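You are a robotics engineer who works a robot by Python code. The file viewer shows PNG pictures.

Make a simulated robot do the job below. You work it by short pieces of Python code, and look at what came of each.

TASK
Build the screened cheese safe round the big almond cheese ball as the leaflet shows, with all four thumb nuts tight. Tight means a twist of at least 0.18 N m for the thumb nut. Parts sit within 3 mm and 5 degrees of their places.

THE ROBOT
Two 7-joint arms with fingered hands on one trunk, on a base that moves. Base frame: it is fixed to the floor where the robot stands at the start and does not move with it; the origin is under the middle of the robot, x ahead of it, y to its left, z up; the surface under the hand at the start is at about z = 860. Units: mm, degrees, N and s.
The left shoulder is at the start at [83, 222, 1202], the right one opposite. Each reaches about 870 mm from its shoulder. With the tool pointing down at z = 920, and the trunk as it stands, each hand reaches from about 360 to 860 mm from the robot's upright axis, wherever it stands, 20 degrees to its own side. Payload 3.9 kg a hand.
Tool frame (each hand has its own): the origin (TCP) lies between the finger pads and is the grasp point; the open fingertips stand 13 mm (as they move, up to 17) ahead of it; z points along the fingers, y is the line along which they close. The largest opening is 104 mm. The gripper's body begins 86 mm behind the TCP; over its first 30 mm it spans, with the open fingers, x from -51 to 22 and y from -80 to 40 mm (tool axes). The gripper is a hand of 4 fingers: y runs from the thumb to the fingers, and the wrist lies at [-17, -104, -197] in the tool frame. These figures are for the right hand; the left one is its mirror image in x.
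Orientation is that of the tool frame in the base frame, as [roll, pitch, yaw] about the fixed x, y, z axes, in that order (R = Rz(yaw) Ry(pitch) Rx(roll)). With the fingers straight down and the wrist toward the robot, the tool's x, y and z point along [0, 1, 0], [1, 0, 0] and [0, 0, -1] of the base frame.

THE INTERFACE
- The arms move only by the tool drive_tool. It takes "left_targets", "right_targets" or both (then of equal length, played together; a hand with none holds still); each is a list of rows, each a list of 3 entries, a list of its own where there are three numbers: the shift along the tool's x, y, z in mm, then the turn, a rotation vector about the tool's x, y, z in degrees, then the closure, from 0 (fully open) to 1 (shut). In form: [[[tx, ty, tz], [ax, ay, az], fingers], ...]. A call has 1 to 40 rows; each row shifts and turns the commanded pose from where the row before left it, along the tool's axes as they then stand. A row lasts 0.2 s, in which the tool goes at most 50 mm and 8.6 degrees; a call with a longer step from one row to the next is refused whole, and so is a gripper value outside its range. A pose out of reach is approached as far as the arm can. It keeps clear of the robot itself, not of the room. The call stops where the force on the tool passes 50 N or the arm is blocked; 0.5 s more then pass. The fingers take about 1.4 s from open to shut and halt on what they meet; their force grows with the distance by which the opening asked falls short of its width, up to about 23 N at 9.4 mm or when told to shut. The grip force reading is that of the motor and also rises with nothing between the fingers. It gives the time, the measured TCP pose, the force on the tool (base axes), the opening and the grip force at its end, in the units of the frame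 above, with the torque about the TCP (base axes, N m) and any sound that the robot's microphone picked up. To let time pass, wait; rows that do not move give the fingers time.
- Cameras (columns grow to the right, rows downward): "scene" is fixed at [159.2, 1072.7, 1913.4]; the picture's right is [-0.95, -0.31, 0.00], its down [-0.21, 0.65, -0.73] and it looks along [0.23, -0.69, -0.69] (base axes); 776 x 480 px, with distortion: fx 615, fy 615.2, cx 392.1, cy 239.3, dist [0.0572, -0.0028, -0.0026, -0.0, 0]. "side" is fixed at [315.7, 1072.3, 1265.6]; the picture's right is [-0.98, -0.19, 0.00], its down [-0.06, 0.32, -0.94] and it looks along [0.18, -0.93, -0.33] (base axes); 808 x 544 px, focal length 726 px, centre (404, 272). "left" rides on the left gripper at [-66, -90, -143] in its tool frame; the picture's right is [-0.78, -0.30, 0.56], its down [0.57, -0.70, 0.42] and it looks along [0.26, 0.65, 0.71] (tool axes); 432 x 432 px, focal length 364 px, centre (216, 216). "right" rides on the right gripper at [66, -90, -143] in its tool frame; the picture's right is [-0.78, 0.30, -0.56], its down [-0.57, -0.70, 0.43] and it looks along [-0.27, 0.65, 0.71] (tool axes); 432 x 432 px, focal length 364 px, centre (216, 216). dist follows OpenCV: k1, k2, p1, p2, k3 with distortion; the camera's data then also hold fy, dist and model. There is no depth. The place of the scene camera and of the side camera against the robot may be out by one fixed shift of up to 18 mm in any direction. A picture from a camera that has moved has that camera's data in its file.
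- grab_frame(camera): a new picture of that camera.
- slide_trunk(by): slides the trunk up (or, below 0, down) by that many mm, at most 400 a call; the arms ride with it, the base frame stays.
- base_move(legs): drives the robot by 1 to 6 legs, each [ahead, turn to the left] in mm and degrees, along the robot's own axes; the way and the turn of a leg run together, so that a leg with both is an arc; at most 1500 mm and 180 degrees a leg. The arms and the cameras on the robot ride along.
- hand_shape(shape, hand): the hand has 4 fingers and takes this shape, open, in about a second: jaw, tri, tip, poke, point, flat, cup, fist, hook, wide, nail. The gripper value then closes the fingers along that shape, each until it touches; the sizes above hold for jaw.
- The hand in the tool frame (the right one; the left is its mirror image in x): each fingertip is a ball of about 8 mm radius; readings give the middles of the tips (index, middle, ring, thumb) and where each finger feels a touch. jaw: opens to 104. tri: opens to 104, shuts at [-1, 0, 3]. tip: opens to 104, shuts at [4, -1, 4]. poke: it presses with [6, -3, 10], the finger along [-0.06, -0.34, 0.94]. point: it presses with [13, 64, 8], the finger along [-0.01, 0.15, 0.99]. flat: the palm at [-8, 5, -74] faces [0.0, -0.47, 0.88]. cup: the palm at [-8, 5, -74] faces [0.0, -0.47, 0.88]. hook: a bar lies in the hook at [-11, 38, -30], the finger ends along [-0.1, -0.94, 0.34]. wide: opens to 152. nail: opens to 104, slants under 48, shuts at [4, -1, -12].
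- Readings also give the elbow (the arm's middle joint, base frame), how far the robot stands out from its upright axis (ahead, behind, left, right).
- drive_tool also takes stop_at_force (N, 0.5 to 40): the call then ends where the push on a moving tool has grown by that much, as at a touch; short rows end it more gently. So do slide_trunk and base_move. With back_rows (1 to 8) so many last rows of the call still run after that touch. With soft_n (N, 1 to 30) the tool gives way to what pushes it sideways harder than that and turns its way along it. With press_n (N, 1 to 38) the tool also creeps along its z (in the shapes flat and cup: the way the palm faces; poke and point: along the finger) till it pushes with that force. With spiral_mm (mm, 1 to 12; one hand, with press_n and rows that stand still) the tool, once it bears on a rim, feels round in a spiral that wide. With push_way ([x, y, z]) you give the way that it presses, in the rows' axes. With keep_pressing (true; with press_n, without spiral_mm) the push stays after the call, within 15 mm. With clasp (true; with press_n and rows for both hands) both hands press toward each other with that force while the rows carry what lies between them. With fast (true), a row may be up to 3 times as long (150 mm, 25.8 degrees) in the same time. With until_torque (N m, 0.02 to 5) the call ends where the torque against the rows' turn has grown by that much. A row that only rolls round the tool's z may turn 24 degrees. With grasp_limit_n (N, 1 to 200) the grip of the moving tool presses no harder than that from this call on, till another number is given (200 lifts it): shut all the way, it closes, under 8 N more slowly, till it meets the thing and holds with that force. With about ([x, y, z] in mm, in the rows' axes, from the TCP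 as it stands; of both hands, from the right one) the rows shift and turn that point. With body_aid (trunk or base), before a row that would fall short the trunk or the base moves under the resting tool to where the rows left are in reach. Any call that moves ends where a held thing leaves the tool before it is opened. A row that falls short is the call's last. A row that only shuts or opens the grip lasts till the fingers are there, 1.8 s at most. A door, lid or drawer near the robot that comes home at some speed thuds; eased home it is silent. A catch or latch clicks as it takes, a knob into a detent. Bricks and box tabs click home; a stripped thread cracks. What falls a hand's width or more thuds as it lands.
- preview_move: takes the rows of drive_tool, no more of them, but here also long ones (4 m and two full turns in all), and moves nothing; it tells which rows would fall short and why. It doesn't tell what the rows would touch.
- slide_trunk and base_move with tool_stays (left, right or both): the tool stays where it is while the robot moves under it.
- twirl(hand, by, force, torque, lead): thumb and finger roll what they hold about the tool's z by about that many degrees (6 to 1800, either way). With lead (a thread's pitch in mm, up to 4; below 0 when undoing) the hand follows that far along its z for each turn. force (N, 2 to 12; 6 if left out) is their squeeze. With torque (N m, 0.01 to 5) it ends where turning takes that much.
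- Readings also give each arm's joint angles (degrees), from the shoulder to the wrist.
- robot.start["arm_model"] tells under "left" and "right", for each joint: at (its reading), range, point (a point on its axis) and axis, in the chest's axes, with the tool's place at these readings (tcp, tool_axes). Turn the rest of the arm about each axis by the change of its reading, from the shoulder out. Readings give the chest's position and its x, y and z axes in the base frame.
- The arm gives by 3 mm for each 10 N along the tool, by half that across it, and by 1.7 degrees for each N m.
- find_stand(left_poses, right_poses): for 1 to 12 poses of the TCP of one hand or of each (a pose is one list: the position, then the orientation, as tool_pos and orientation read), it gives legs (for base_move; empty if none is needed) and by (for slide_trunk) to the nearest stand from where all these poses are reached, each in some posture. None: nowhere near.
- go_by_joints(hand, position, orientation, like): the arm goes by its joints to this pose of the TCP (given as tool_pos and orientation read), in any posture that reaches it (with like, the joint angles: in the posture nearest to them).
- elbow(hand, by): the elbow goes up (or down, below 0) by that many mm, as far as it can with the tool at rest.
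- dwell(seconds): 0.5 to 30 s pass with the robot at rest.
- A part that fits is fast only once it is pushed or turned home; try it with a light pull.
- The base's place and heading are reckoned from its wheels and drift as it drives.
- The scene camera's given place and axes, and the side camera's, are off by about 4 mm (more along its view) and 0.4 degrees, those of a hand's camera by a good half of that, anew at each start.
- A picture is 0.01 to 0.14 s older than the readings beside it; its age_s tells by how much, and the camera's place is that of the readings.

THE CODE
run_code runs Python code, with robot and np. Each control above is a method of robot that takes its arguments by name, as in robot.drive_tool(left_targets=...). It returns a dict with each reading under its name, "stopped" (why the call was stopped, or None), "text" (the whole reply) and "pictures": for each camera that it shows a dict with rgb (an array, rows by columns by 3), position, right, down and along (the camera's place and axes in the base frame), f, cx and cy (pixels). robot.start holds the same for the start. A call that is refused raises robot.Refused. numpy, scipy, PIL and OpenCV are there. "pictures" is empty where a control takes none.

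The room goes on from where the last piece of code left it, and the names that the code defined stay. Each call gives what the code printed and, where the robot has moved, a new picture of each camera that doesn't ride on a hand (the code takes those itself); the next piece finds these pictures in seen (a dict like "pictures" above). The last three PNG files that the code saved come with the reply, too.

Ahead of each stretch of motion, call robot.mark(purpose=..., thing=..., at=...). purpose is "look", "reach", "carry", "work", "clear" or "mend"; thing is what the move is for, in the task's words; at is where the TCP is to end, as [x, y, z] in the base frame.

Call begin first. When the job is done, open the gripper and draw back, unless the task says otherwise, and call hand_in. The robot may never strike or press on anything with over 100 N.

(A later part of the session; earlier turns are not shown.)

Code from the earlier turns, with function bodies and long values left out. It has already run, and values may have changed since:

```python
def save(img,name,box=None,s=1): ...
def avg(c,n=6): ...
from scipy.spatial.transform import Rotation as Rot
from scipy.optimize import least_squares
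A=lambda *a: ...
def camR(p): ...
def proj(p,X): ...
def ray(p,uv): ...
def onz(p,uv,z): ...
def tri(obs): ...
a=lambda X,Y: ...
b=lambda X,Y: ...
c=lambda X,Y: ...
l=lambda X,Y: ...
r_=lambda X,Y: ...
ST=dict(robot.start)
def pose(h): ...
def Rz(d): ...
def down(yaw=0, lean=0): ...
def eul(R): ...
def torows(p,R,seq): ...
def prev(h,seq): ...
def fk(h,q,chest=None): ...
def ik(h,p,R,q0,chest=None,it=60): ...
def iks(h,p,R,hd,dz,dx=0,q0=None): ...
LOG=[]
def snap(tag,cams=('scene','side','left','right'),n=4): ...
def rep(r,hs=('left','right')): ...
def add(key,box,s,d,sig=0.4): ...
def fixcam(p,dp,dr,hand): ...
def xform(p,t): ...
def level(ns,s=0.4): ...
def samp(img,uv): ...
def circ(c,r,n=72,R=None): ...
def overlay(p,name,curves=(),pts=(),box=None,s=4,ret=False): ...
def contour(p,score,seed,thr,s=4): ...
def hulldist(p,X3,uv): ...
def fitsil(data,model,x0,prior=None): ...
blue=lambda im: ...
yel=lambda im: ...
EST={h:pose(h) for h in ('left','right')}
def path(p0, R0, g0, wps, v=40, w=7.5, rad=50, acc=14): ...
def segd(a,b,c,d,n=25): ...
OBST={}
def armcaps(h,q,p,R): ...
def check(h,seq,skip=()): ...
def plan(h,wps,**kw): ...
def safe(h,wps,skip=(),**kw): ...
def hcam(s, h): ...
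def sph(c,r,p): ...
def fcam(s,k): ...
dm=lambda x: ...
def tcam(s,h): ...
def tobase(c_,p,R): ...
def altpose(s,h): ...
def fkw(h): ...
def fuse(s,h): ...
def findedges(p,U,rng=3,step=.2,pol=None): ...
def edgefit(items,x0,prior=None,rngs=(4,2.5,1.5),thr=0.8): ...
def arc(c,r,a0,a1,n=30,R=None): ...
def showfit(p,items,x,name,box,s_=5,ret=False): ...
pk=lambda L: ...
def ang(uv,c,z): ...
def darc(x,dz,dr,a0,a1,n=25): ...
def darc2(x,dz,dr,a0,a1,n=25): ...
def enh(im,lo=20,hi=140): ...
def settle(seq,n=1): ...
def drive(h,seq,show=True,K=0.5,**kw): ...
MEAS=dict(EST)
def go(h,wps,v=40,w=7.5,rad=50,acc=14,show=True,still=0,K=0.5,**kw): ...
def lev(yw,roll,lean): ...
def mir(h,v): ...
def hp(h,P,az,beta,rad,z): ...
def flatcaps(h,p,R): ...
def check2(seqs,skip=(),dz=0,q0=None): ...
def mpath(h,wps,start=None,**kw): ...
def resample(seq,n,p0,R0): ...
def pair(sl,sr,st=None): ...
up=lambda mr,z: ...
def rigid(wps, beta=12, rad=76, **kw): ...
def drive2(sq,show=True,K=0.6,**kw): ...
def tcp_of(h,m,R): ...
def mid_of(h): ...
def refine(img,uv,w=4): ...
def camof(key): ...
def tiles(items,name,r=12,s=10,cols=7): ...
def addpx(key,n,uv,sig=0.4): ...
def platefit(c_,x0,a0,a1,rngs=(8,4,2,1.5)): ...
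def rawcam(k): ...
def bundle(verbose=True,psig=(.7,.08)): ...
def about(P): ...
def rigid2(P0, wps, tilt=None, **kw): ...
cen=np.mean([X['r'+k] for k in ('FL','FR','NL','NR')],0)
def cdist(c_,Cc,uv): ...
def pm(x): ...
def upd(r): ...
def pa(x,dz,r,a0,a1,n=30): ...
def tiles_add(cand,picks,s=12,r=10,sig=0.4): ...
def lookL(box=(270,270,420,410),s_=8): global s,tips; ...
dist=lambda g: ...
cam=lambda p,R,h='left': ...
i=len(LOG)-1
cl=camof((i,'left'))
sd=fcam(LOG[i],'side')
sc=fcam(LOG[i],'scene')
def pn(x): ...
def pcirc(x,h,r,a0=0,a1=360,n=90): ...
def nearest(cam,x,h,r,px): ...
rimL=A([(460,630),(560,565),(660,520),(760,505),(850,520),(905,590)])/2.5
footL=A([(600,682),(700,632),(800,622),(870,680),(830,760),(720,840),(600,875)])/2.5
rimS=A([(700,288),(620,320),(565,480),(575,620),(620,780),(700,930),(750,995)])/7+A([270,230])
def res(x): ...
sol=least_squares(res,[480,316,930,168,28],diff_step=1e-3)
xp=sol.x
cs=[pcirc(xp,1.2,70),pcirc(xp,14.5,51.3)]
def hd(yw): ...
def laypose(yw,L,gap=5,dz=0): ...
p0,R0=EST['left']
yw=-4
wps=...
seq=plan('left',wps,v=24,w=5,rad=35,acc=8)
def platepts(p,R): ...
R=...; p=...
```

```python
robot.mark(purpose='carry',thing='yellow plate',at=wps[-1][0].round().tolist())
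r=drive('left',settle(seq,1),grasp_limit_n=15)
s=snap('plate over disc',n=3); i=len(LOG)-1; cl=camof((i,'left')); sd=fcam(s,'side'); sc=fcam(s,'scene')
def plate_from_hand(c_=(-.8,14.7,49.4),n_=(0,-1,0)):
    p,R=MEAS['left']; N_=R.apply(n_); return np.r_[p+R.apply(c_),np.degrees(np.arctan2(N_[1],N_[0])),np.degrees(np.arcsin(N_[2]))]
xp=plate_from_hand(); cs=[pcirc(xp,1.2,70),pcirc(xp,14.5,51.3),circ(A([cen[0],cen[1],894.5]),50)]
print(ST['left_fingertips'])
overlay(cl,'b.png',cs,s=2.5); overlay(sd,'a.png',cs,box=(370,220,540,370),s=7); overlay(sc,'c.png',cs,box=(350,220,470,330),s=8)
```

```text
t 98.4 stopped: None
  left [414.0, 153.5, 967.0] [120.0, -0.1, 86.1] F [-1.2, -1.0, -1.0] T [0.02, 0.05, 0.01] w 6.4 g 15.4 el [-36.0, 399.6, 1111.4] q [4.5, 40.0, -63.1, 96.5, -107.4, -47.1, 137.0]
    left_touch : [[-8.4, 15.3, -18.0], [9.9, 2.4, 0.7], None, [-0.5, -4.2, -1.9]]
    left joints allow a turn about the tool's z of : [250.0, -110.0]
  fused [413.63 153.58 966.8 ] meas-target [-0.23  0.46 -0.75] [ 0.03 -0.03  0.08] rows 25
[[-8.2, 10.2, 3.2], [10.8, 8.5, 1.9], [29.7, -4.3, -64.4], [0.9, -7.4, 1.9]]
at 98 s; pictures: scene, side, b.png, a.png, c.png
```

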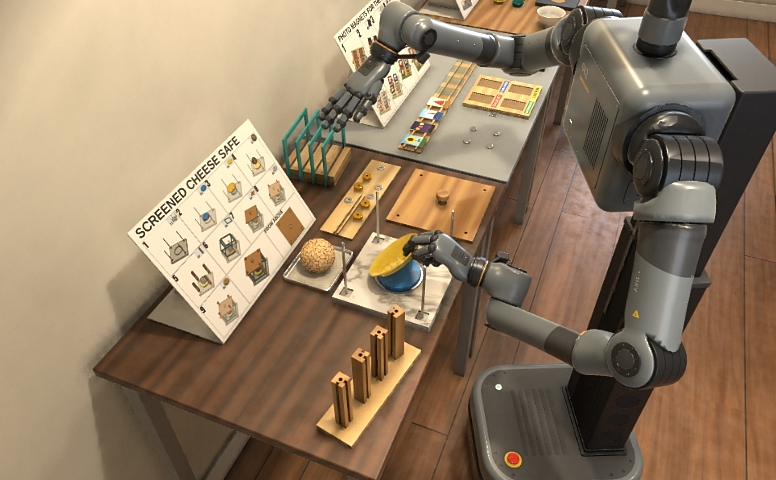

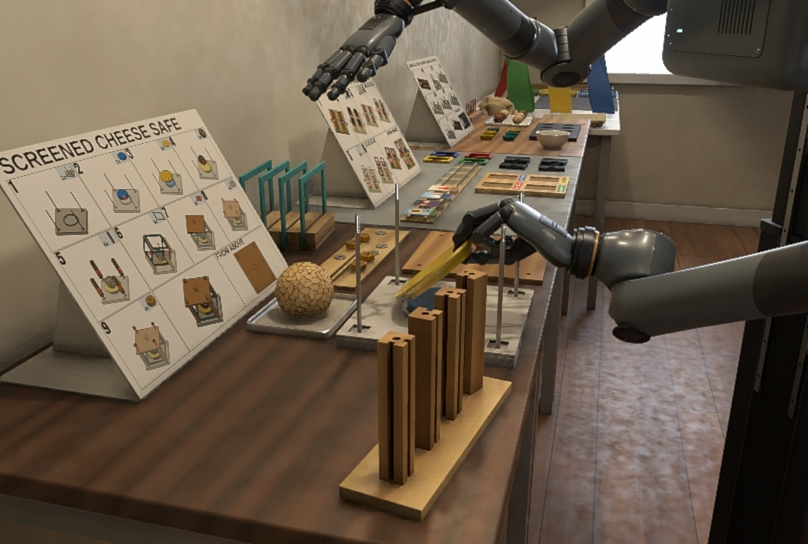

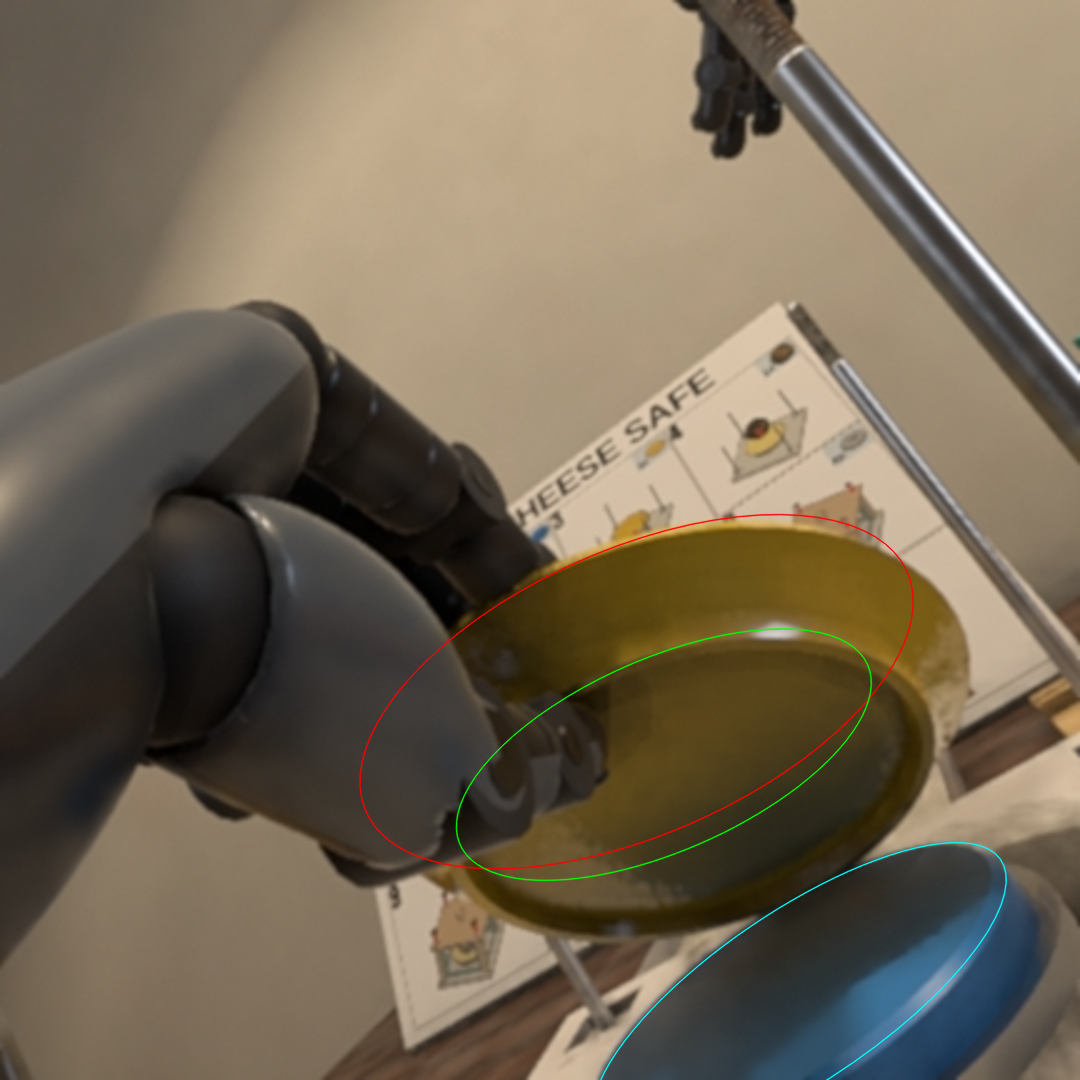

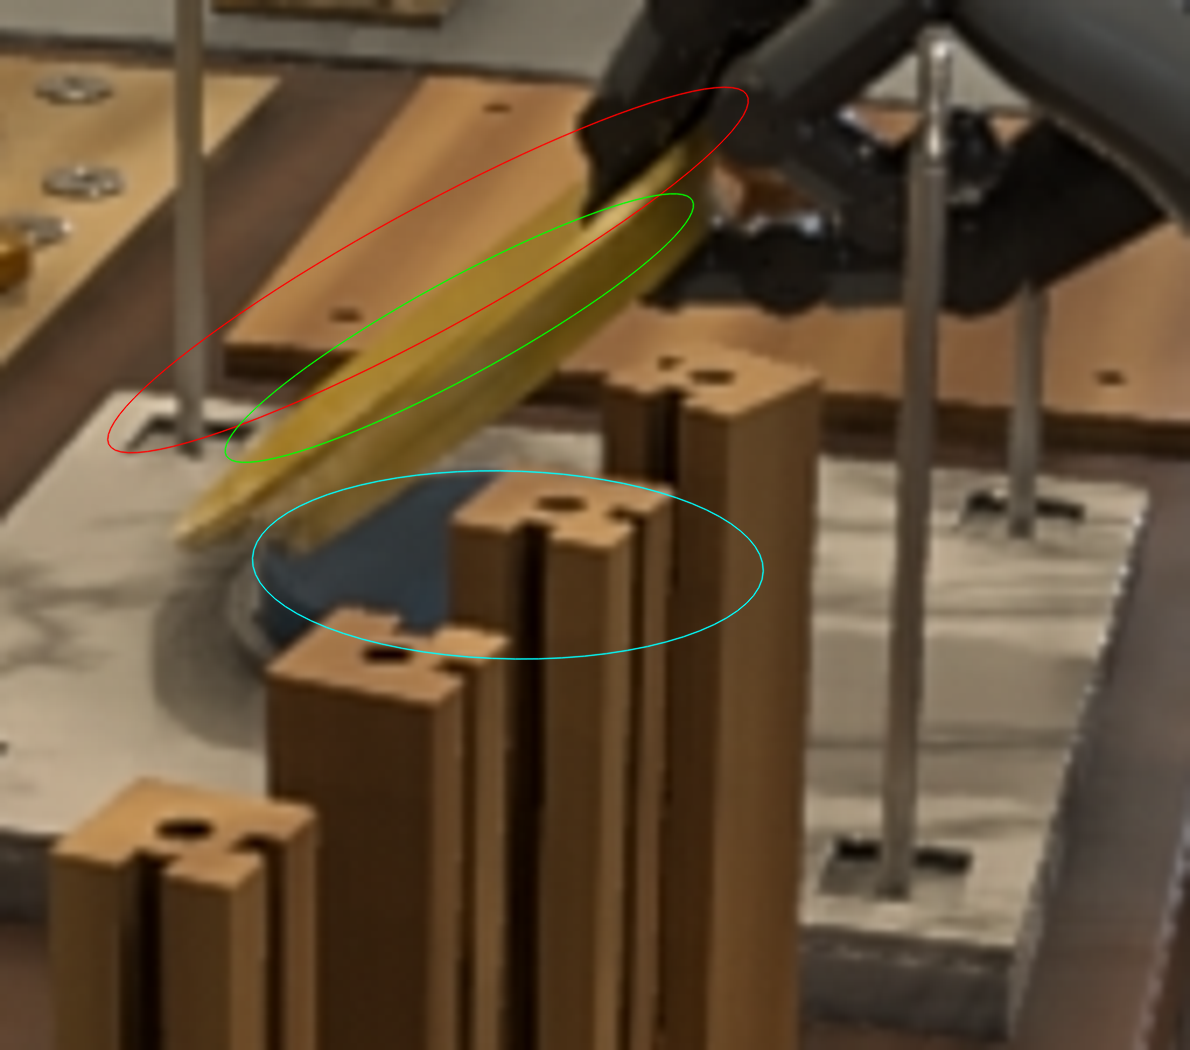

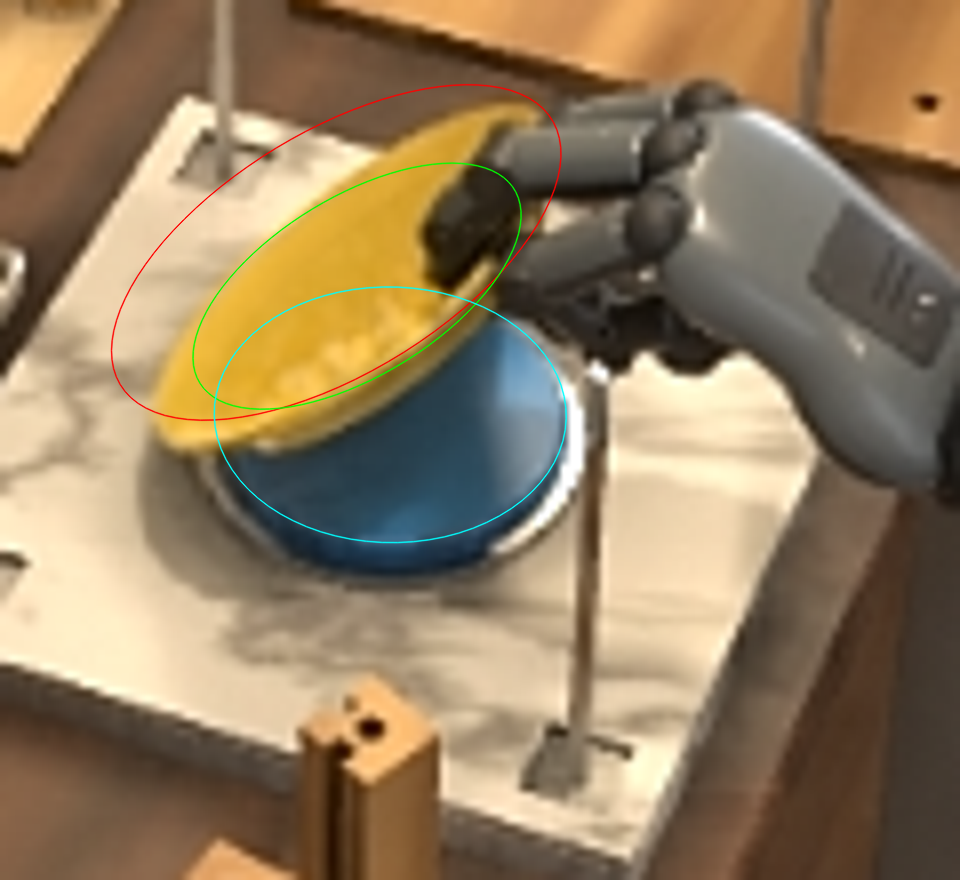

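```python
rimL=A([(460,622),(560,562),(640,535),(740,523),(830,535),(900,568),(950,615),(968,670)])/2.5
footL=A([(600,685),(680,652),(770,641),(860,662),(915,720),(895,790),(820,855),(720,900),(620,915),(520,900)])/2.5
rimS=A([(175,540),(260,430),(400,320),(500,235),(575,188),(300,450),(450,335),(600,220)])/7+A([370,220])
rimC=A([(155,420),(190,330),(280,235),(400,150),(500,104),(200,452),(330,405),(440,335)])/8+A([350,220])
def res(x): return np.r_[nearest(cl,x,1.2,70,rimL),nearest(cl,x,14.5,51.3,footL),nearest(sd,x,1.2,70,rimS),nearest(sc,x,1.2,70,rimC)]
x0=plate_from_hand((-3,3,52),(0,-1,-.17))
sol=least_squares(res,x0,diff_step=1e-3,loss='soft_l1'); xp=sol.x; print(xp,np.round(sol.fun,1))
cs=[pcirc(xp,1.2,70),pcirc(xp,14.5,51.3),circ(A([cen[0],cen[1],894.5]),50)]
overlay(cl,'b.png',cs,s=2.5); overlay(sd,'a.png',cs,box=(370,220,540,370),s=7); overlay(sc,'c.png',cs,box=(350,220,470,330),s=8)
p,R=MEAS['left']; ct=R.inv().apply(xp[:3]-p); nt=R.inv().apply(pn(xp)); print('centre in tool',ct,'normal',nt.round(3).tolist(),'lowest',cs[0][np.argmin(cs[0][:,2])],cs[1][np.argmin(cs[1][:,2])])
```

```text
[459.5 147.  945.8 171.5 -49. ] [0.5 0.9 0.9 0.3 1.7 3.6 1.9 1.1 2.8 0.5 1.  0.6 1.8 0.3 2.1 1.6 1.5 0.2 1.4 0.6 0.1 0.9 0.2 0.2 0.3 0.5 0.5 0.9 0.9 0.9 0.1 1.5 1.9 2.7]
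centre in tool [-3.5  4.9 50.5] normal [0.052, -0.98, -0.19] lowest [510.8 138.1 899. ] [488.2 141.8 901.2]
at 98 s; pictures: b.png, a.png, c.png
```

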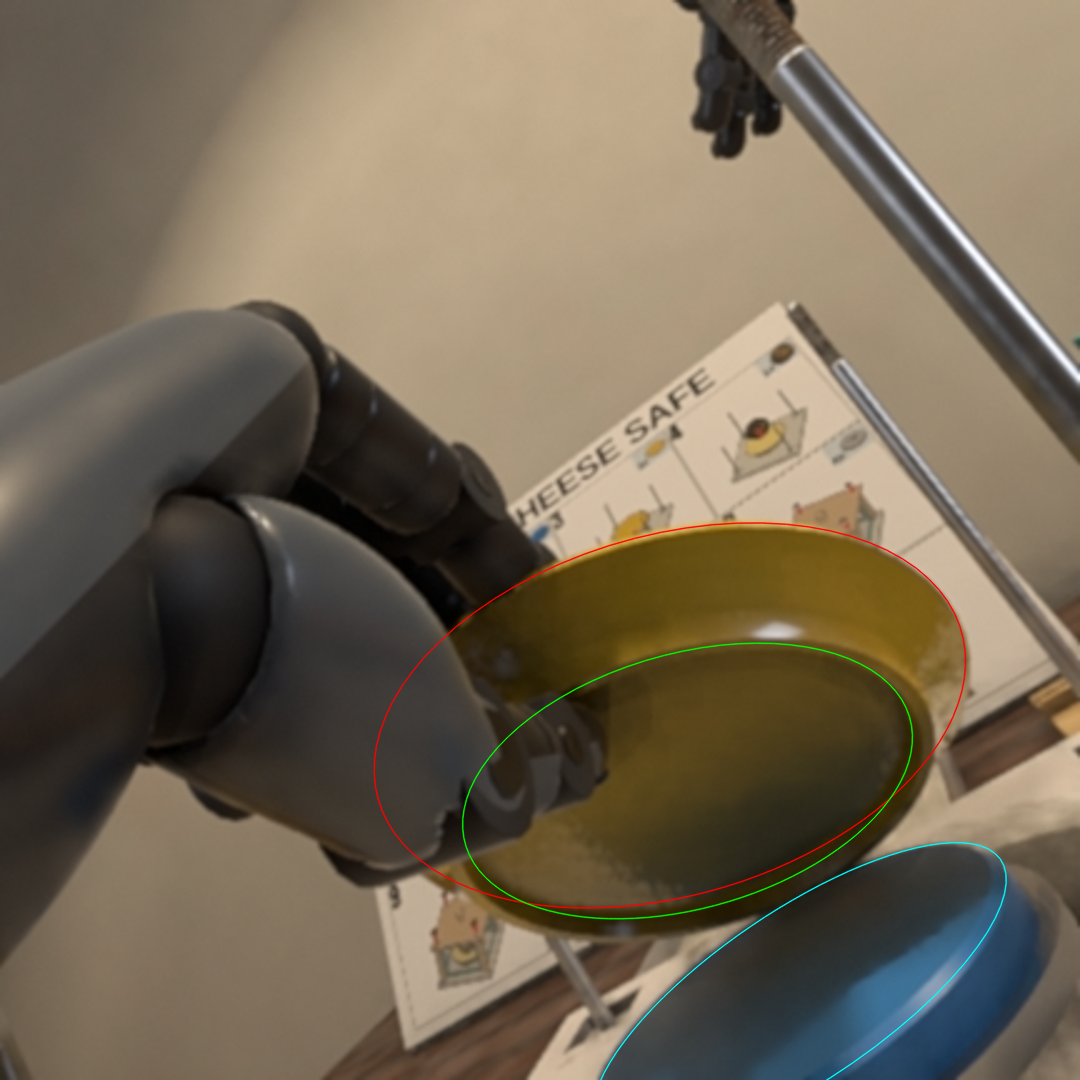

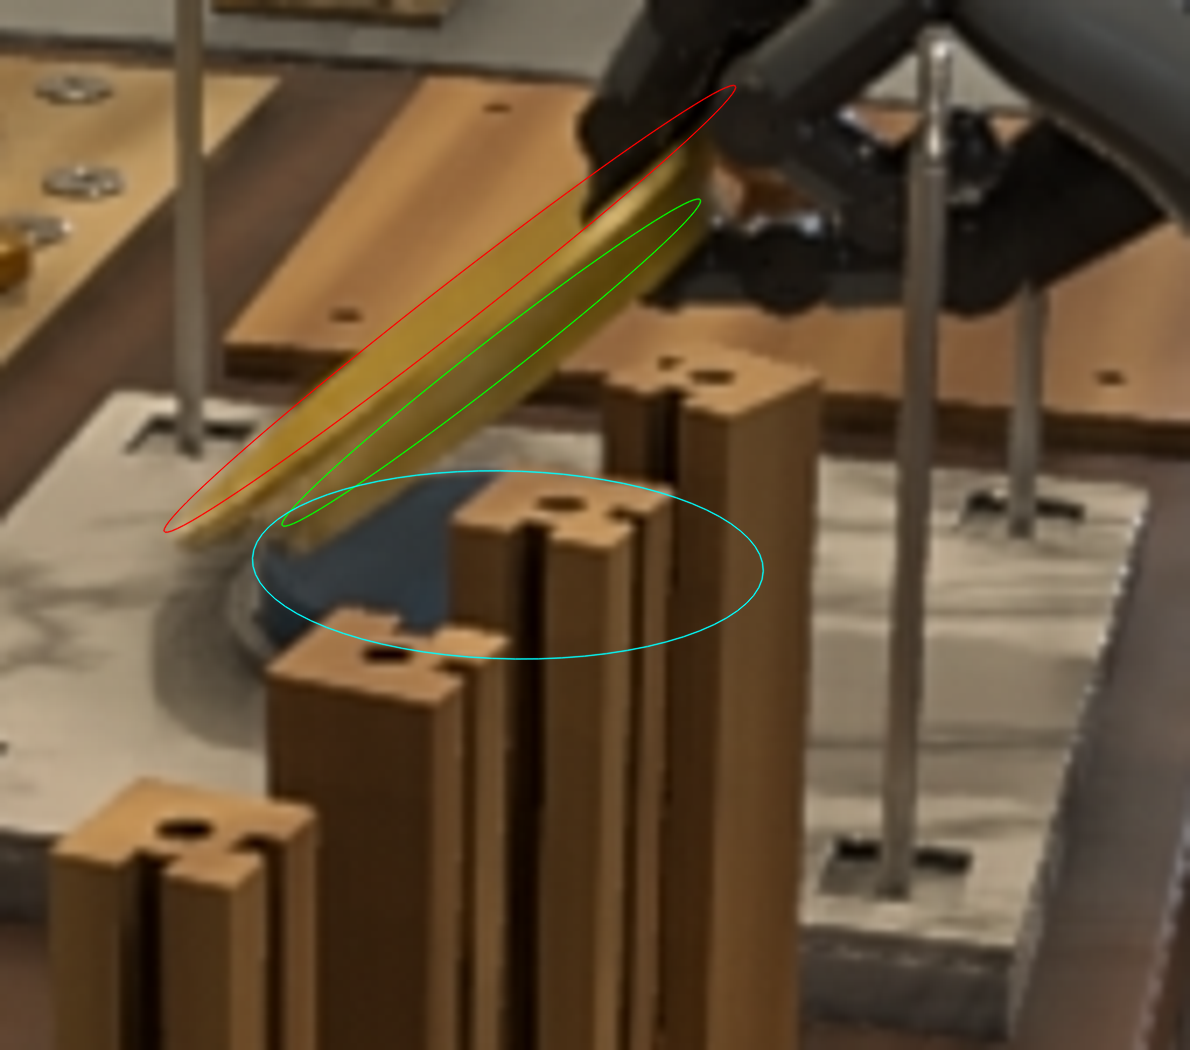

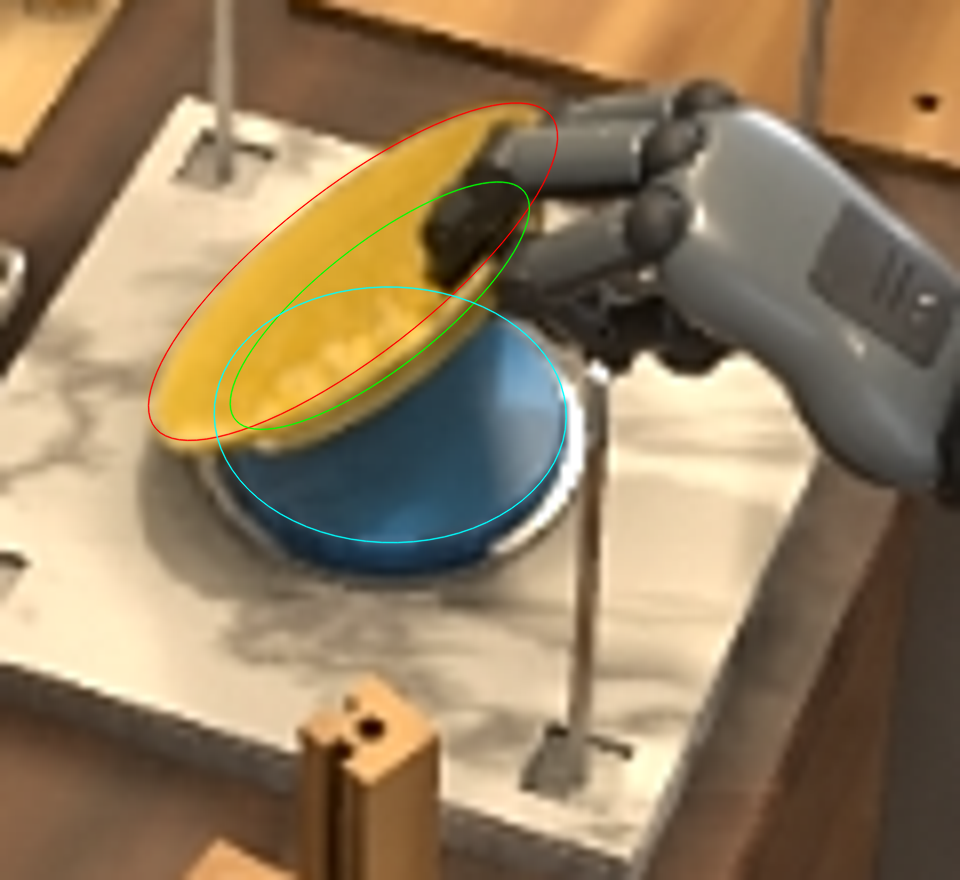

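```python
C0=A([cen[0],cen[1],0]); e_s=hd(yw); e_t=hd(yw+90)
def st(s_,z,t=3.5): return C0+e_s*s_+e_t*t+A([0,0,z])
def tb(b,back=0): b=np.radians(b); return st(50-96*np.cos(b)-back,894.5+96*np.sin(b))
R61=down(yw,61)
robot.mark(purpose='carry',thing='yellow plate',at=tb(11,3).round().tolist())
r=go('left',[(st(-21,967.5),R61,1),(tb(40)+e_s*1,R61,1),(tb(36),R61,1)],v=6,rad=3,acc=4,show=False)
r=go('left',[(tb(b,bk),down(yw,62),1) for b,bk in ((30,0),(24,.5),(18,1.5),(11.5,3))],v=7,rad=4,acc=4,still=1,grasp_limit_n=6)
def lookP():
    global s,i,cl,sd,sc
    s=snap('plate on disc',n=3); i=len(LOG)-1; cl=camof((i,'left')); sd=fcam(s,'side'); sc=fcam(s,'scene')
    p,R=MEAS['left']; print([np.round([(t-C0)@e_s,(t-C0)@e_t,t[2]],1) for t in p+R.apply(s['tipsL'])])
    cs=[circ(A([cen[0],cen[1],905.5]),70),circ(A([cen[0],cen[1],894.5]),50)]
    overlay(cl,'b.png',cs,s=2.5); overlay(sd,'a.png',cs,box=(370,240,540,370),s=7); overlay(sc,'c.png',cs,box=(350,220,470,330),s=8)
lookP()
```

```text
t 102.1 stopped: None
  left [398.7, 157.5, 915.1] [117.9, 0.2, 86.0] F [1.5, -0.5, 3.0] T [0.0, -0.14, 0.01] w 7.2 g 6.1 el [-25.4, 392.7, 1103.9] q [6.1, 37.1, -67.3, 84.7, -114.3, -55.2, 146.9]
    left_touch : [[-8.7, 4.7, 6.0], [11.1, 5.2, 4.2], None, [-0.9, -9.0, 1.2]]
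    left joints allow a turn about the tool's z of : [280.0, -120.0]
  fused [399.01 157.22 914.96] meas-target [0.04 0.35 1.32] [-0.18 -0.16  0.07] rows 9
[array([-40.2,  -3.6, 922.6]), array([-41.1,  15.2, 921.1]), array([-106.1,   33.6,  941.1]), array([-49.1,   3.6, 904. ])]
at 102 s; pictures: scene, side, b.png, a.png, c.png
```

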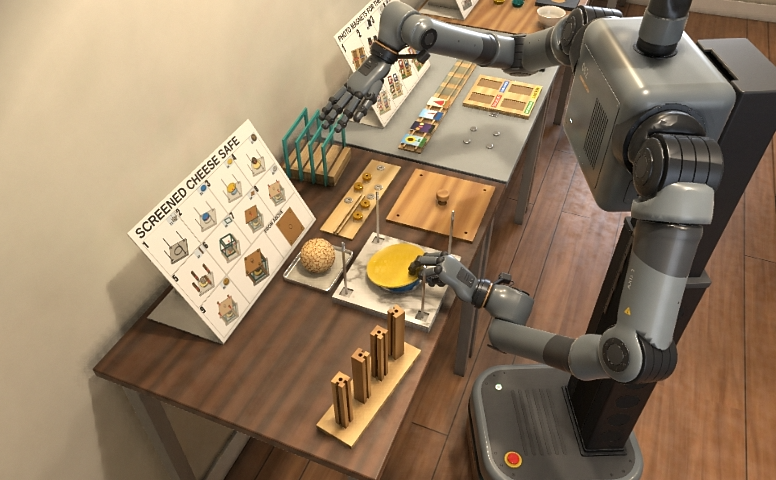

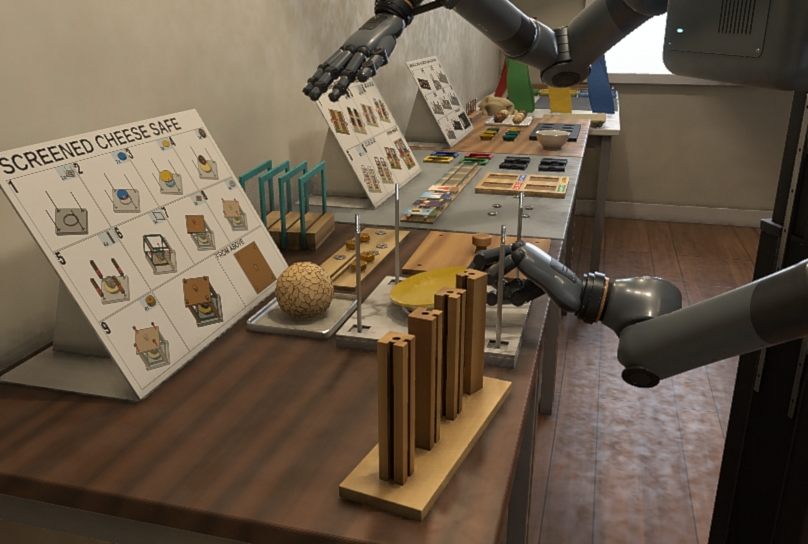

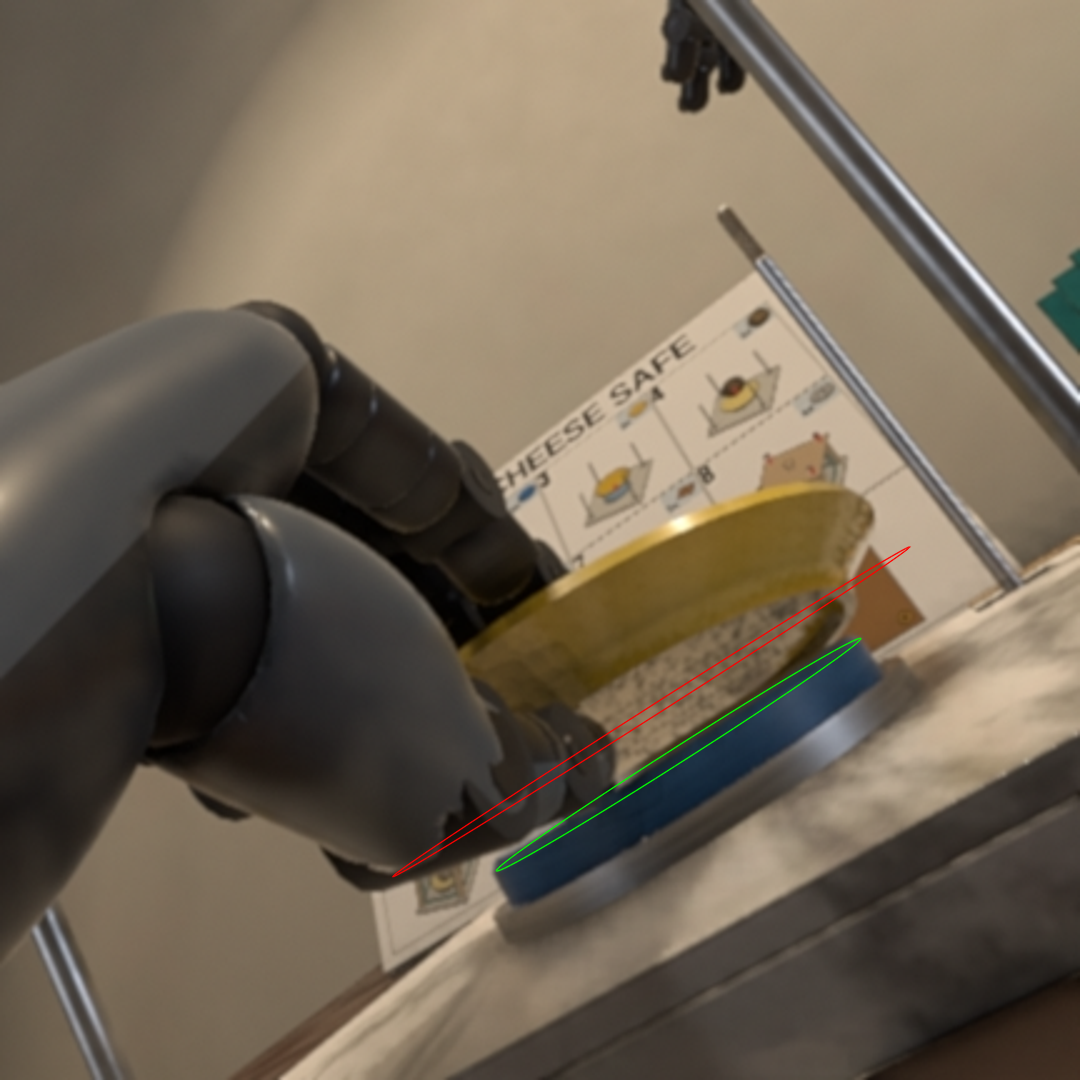

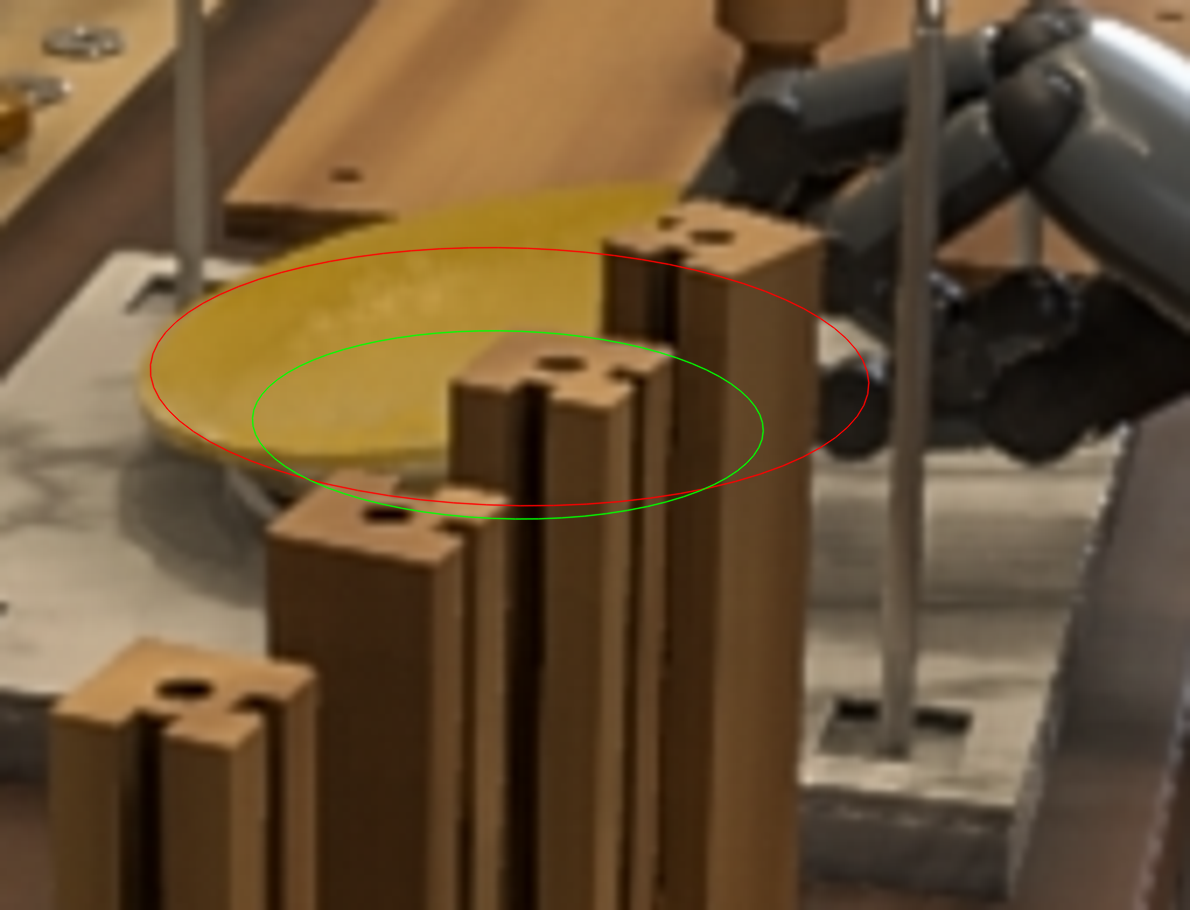

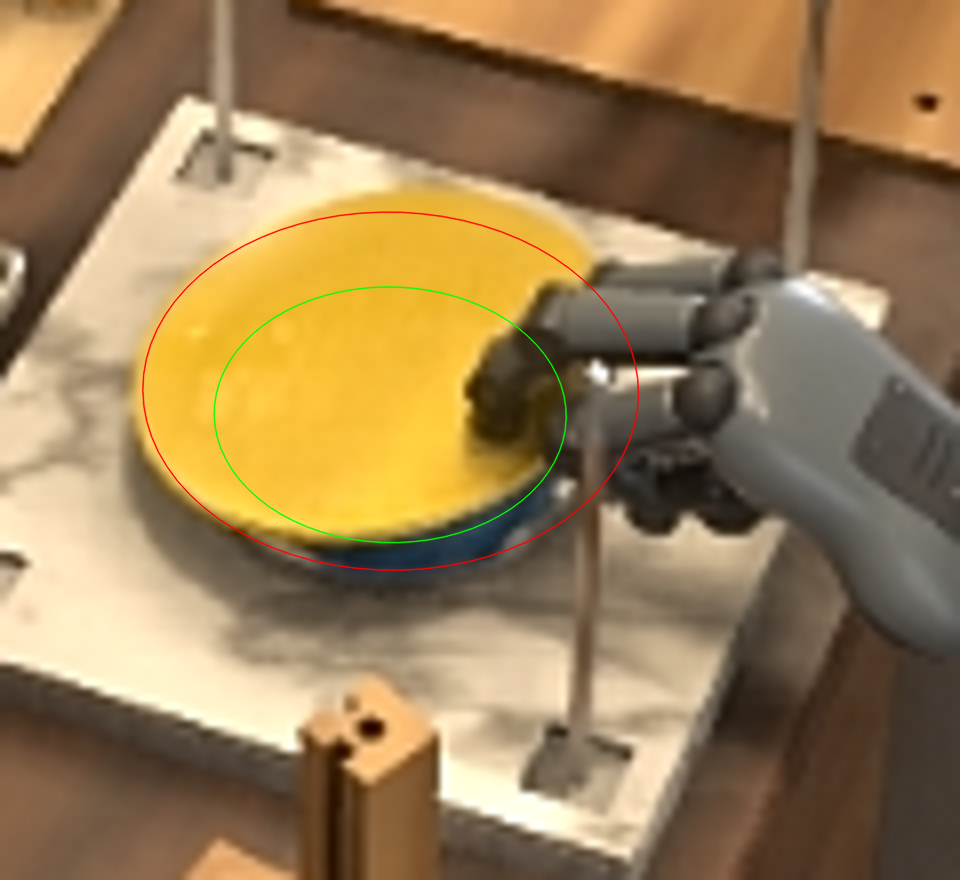

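```python
def thumbpose(s_,z,L,g):
    R=down(yw,L); return st(s_,z,3.6)-R.apply([0,-dist(g)/2,3.2]),R,g
seq=[thumbpose(-49.5,904.5,62,.92),thumbpose(-50,904.5,61.5,.85),thumbpose(-51,904.5,61,.78),thumbpose(-54,904.5,60,.73),thumbpose(-57.5,904,59,.72),thumbpose(-60,901.5,58,.72),
     thumbpose(-62,898,57,.72),thumbpose(-64,895,56,.72),thumbpose(-67,893,55,.72),thumbpose(-72,892.5,55,.72),thumbpose(-79,893,55,.72),thumbpose(-84,894,55,.72)]
print([q[0] for q in seq], EST['left'][0])
robot.mark(purpose='clear',thing='yellow plate',at=seq[-1][0].round().tolist())
r=drive('left',settle(seq,1))
lookP()
```

```text
[array([399.1, 157. , 916.1]), array([400.4, 156.9, 919.3]), array([401.3, 156.8, 922.4]), array([399.9, 156.9, 924.5]), array([397. , 157.1, 924.3]), array([394.9, 157.3, 921.7]), array([393.3, 157.4, 918. ]), array([391.6, 157.5, 914.9]), array([389. , 157.7, 912.7]), array([384. , 158. , 912.2]), array([377. , 158.5, 912.7]), array([372. , 158.9, 913.7])] [399.  157.  914.3]
t 104.8 stopped: None
  left [371.6, 159.3, 914.1] [124.9, -0.2, 86.1] F [0.2, -0.3, 0.2] T [0.02, 0.03, -0.02] w 29.8 g 0.2 el [-53.9, 400.2, 1115.6] q [1.6, 41.9, -66.6, 93.5, -108.5, -49.3, 139.5]
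    left joints allow a turn about the tool's z of : [250.0, -120.0]
  fused [371.43 159.15 914.42] meas-target [-0.58  0.3   0.72] [ 0.16 -0.08  0.05] rows 13
[array([-58.8,  -5.3, 930.5]), array([-59.1,  15. , 930.4]), array([-122.9,   33.6,  939.5]), array([-86.2,   4. , 894.4])]
at 105 s; pictures: scene, side, b.png, a.png, c.png
```

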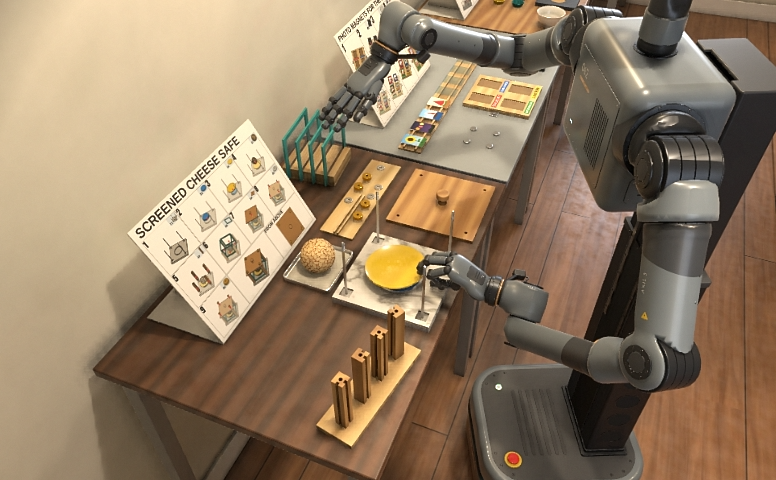

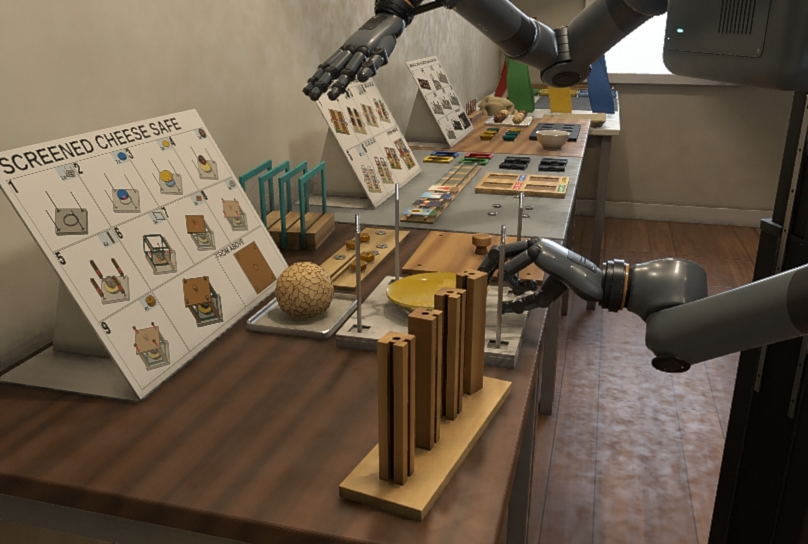

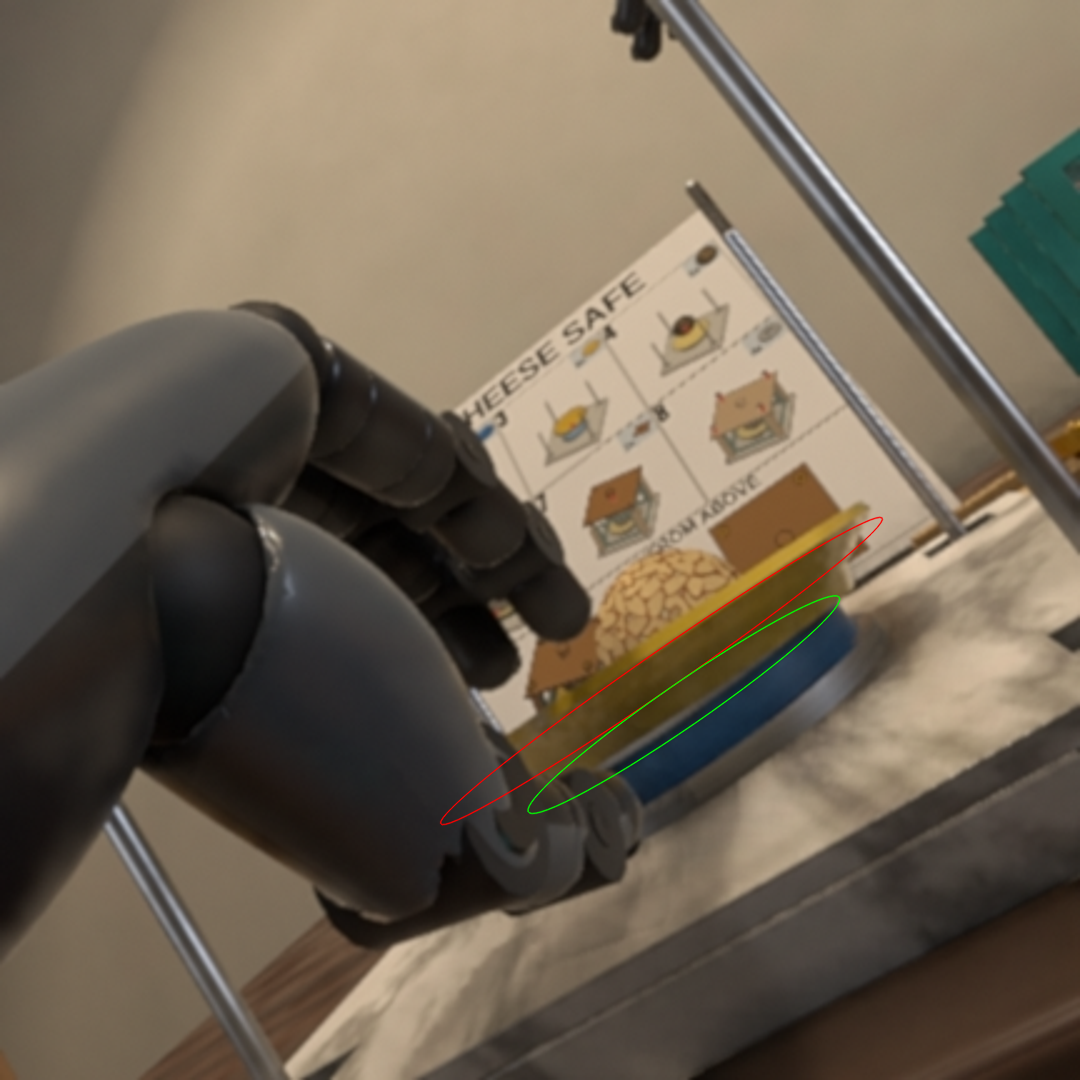

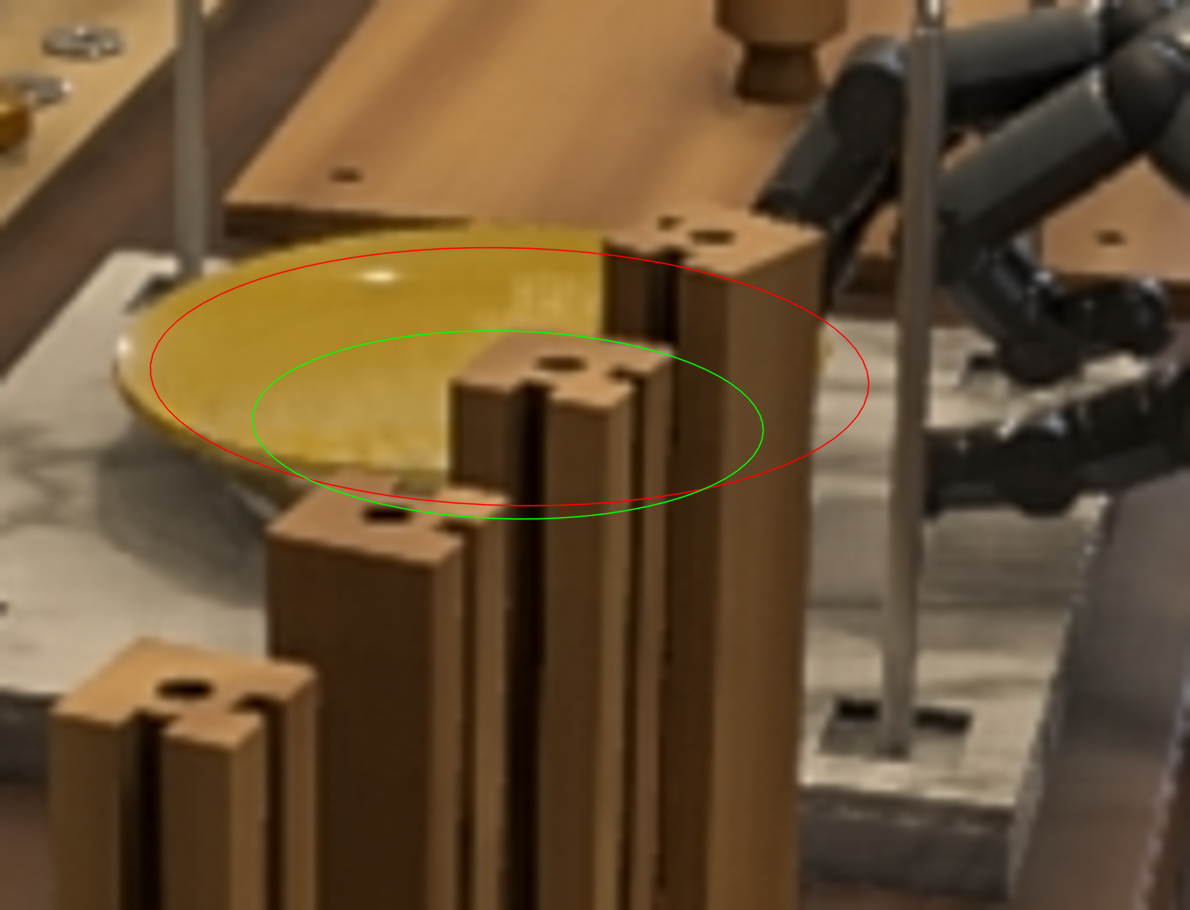

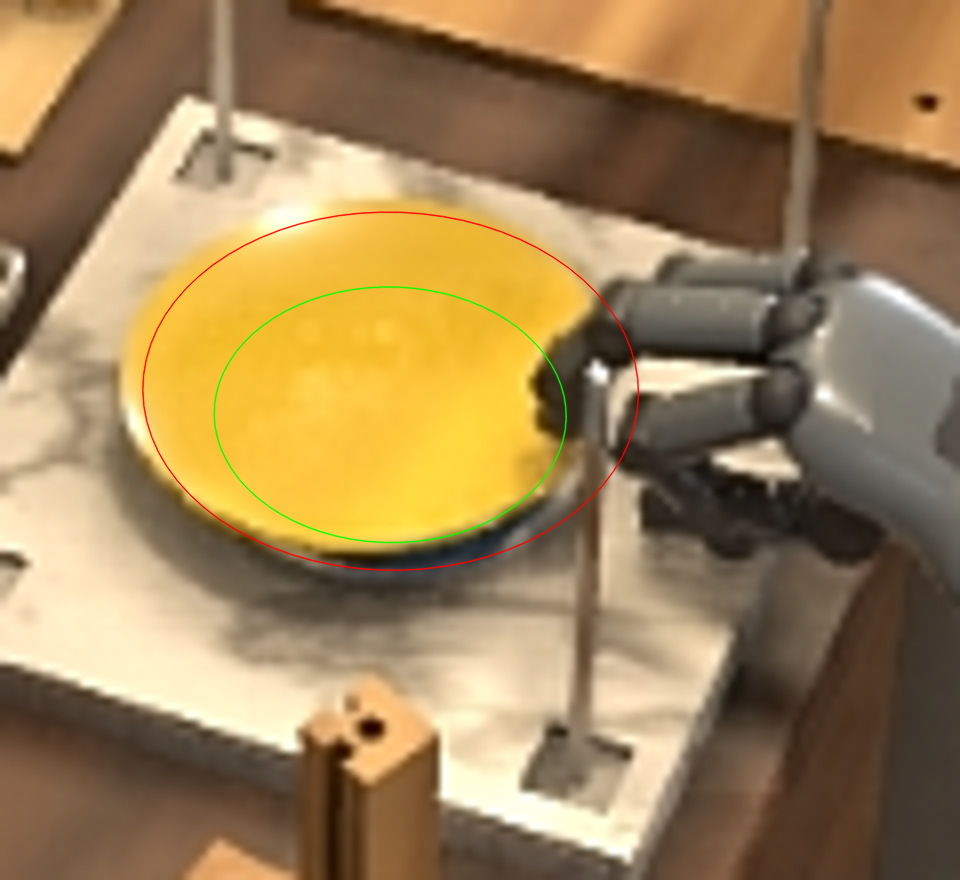

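```python
def up(x,dz,r,a0=0,a1=360,n=60):
    R=Rot.from_rotvec(np.radians([x[3],x[4],0])); return arc(A(x[:3])+R.apply([0,0,dz]),r,a0,a1,n,R)
def fitplate(x0,use_l=True):
    items=[(sc,lambda x:up(x,0,70,-130,120,70)),(sd,lambda x:up(x,0,70,-110,20,40))]
    return edgefit(items,x0,prior=lambda x:A([x[3]/3,x[4]/3]),rngs=(3,2,1.2))
xu,e=fitplate([452.5,149.5,909,0,2]); print(xu,e,edgefit.sd,'offset s,t',(xu[:3]-C0)@e_s,(xu[:3]-C0)@e_t)
cs=[up(xu,0,70),up(xu,-14.3,54.5)]
overlay(cl,'b.png',cs,box=(180,160,380,360),s=5); overlay(sd,'a.png',cs,box=(370,240,540,370),s=7); overlay(sc,'c.png',cs,box=(350,220,470,330),s=8)
```

```text
[451.9 150.8 910.8   0.4   2. ] 0.11713699400572725 [0.3 0.7 0.6 0.3 0.4] offset s,t 6.151348475948858 1.1681493666237461
at 105 s; pictures: b.png, a.png, c.png
```

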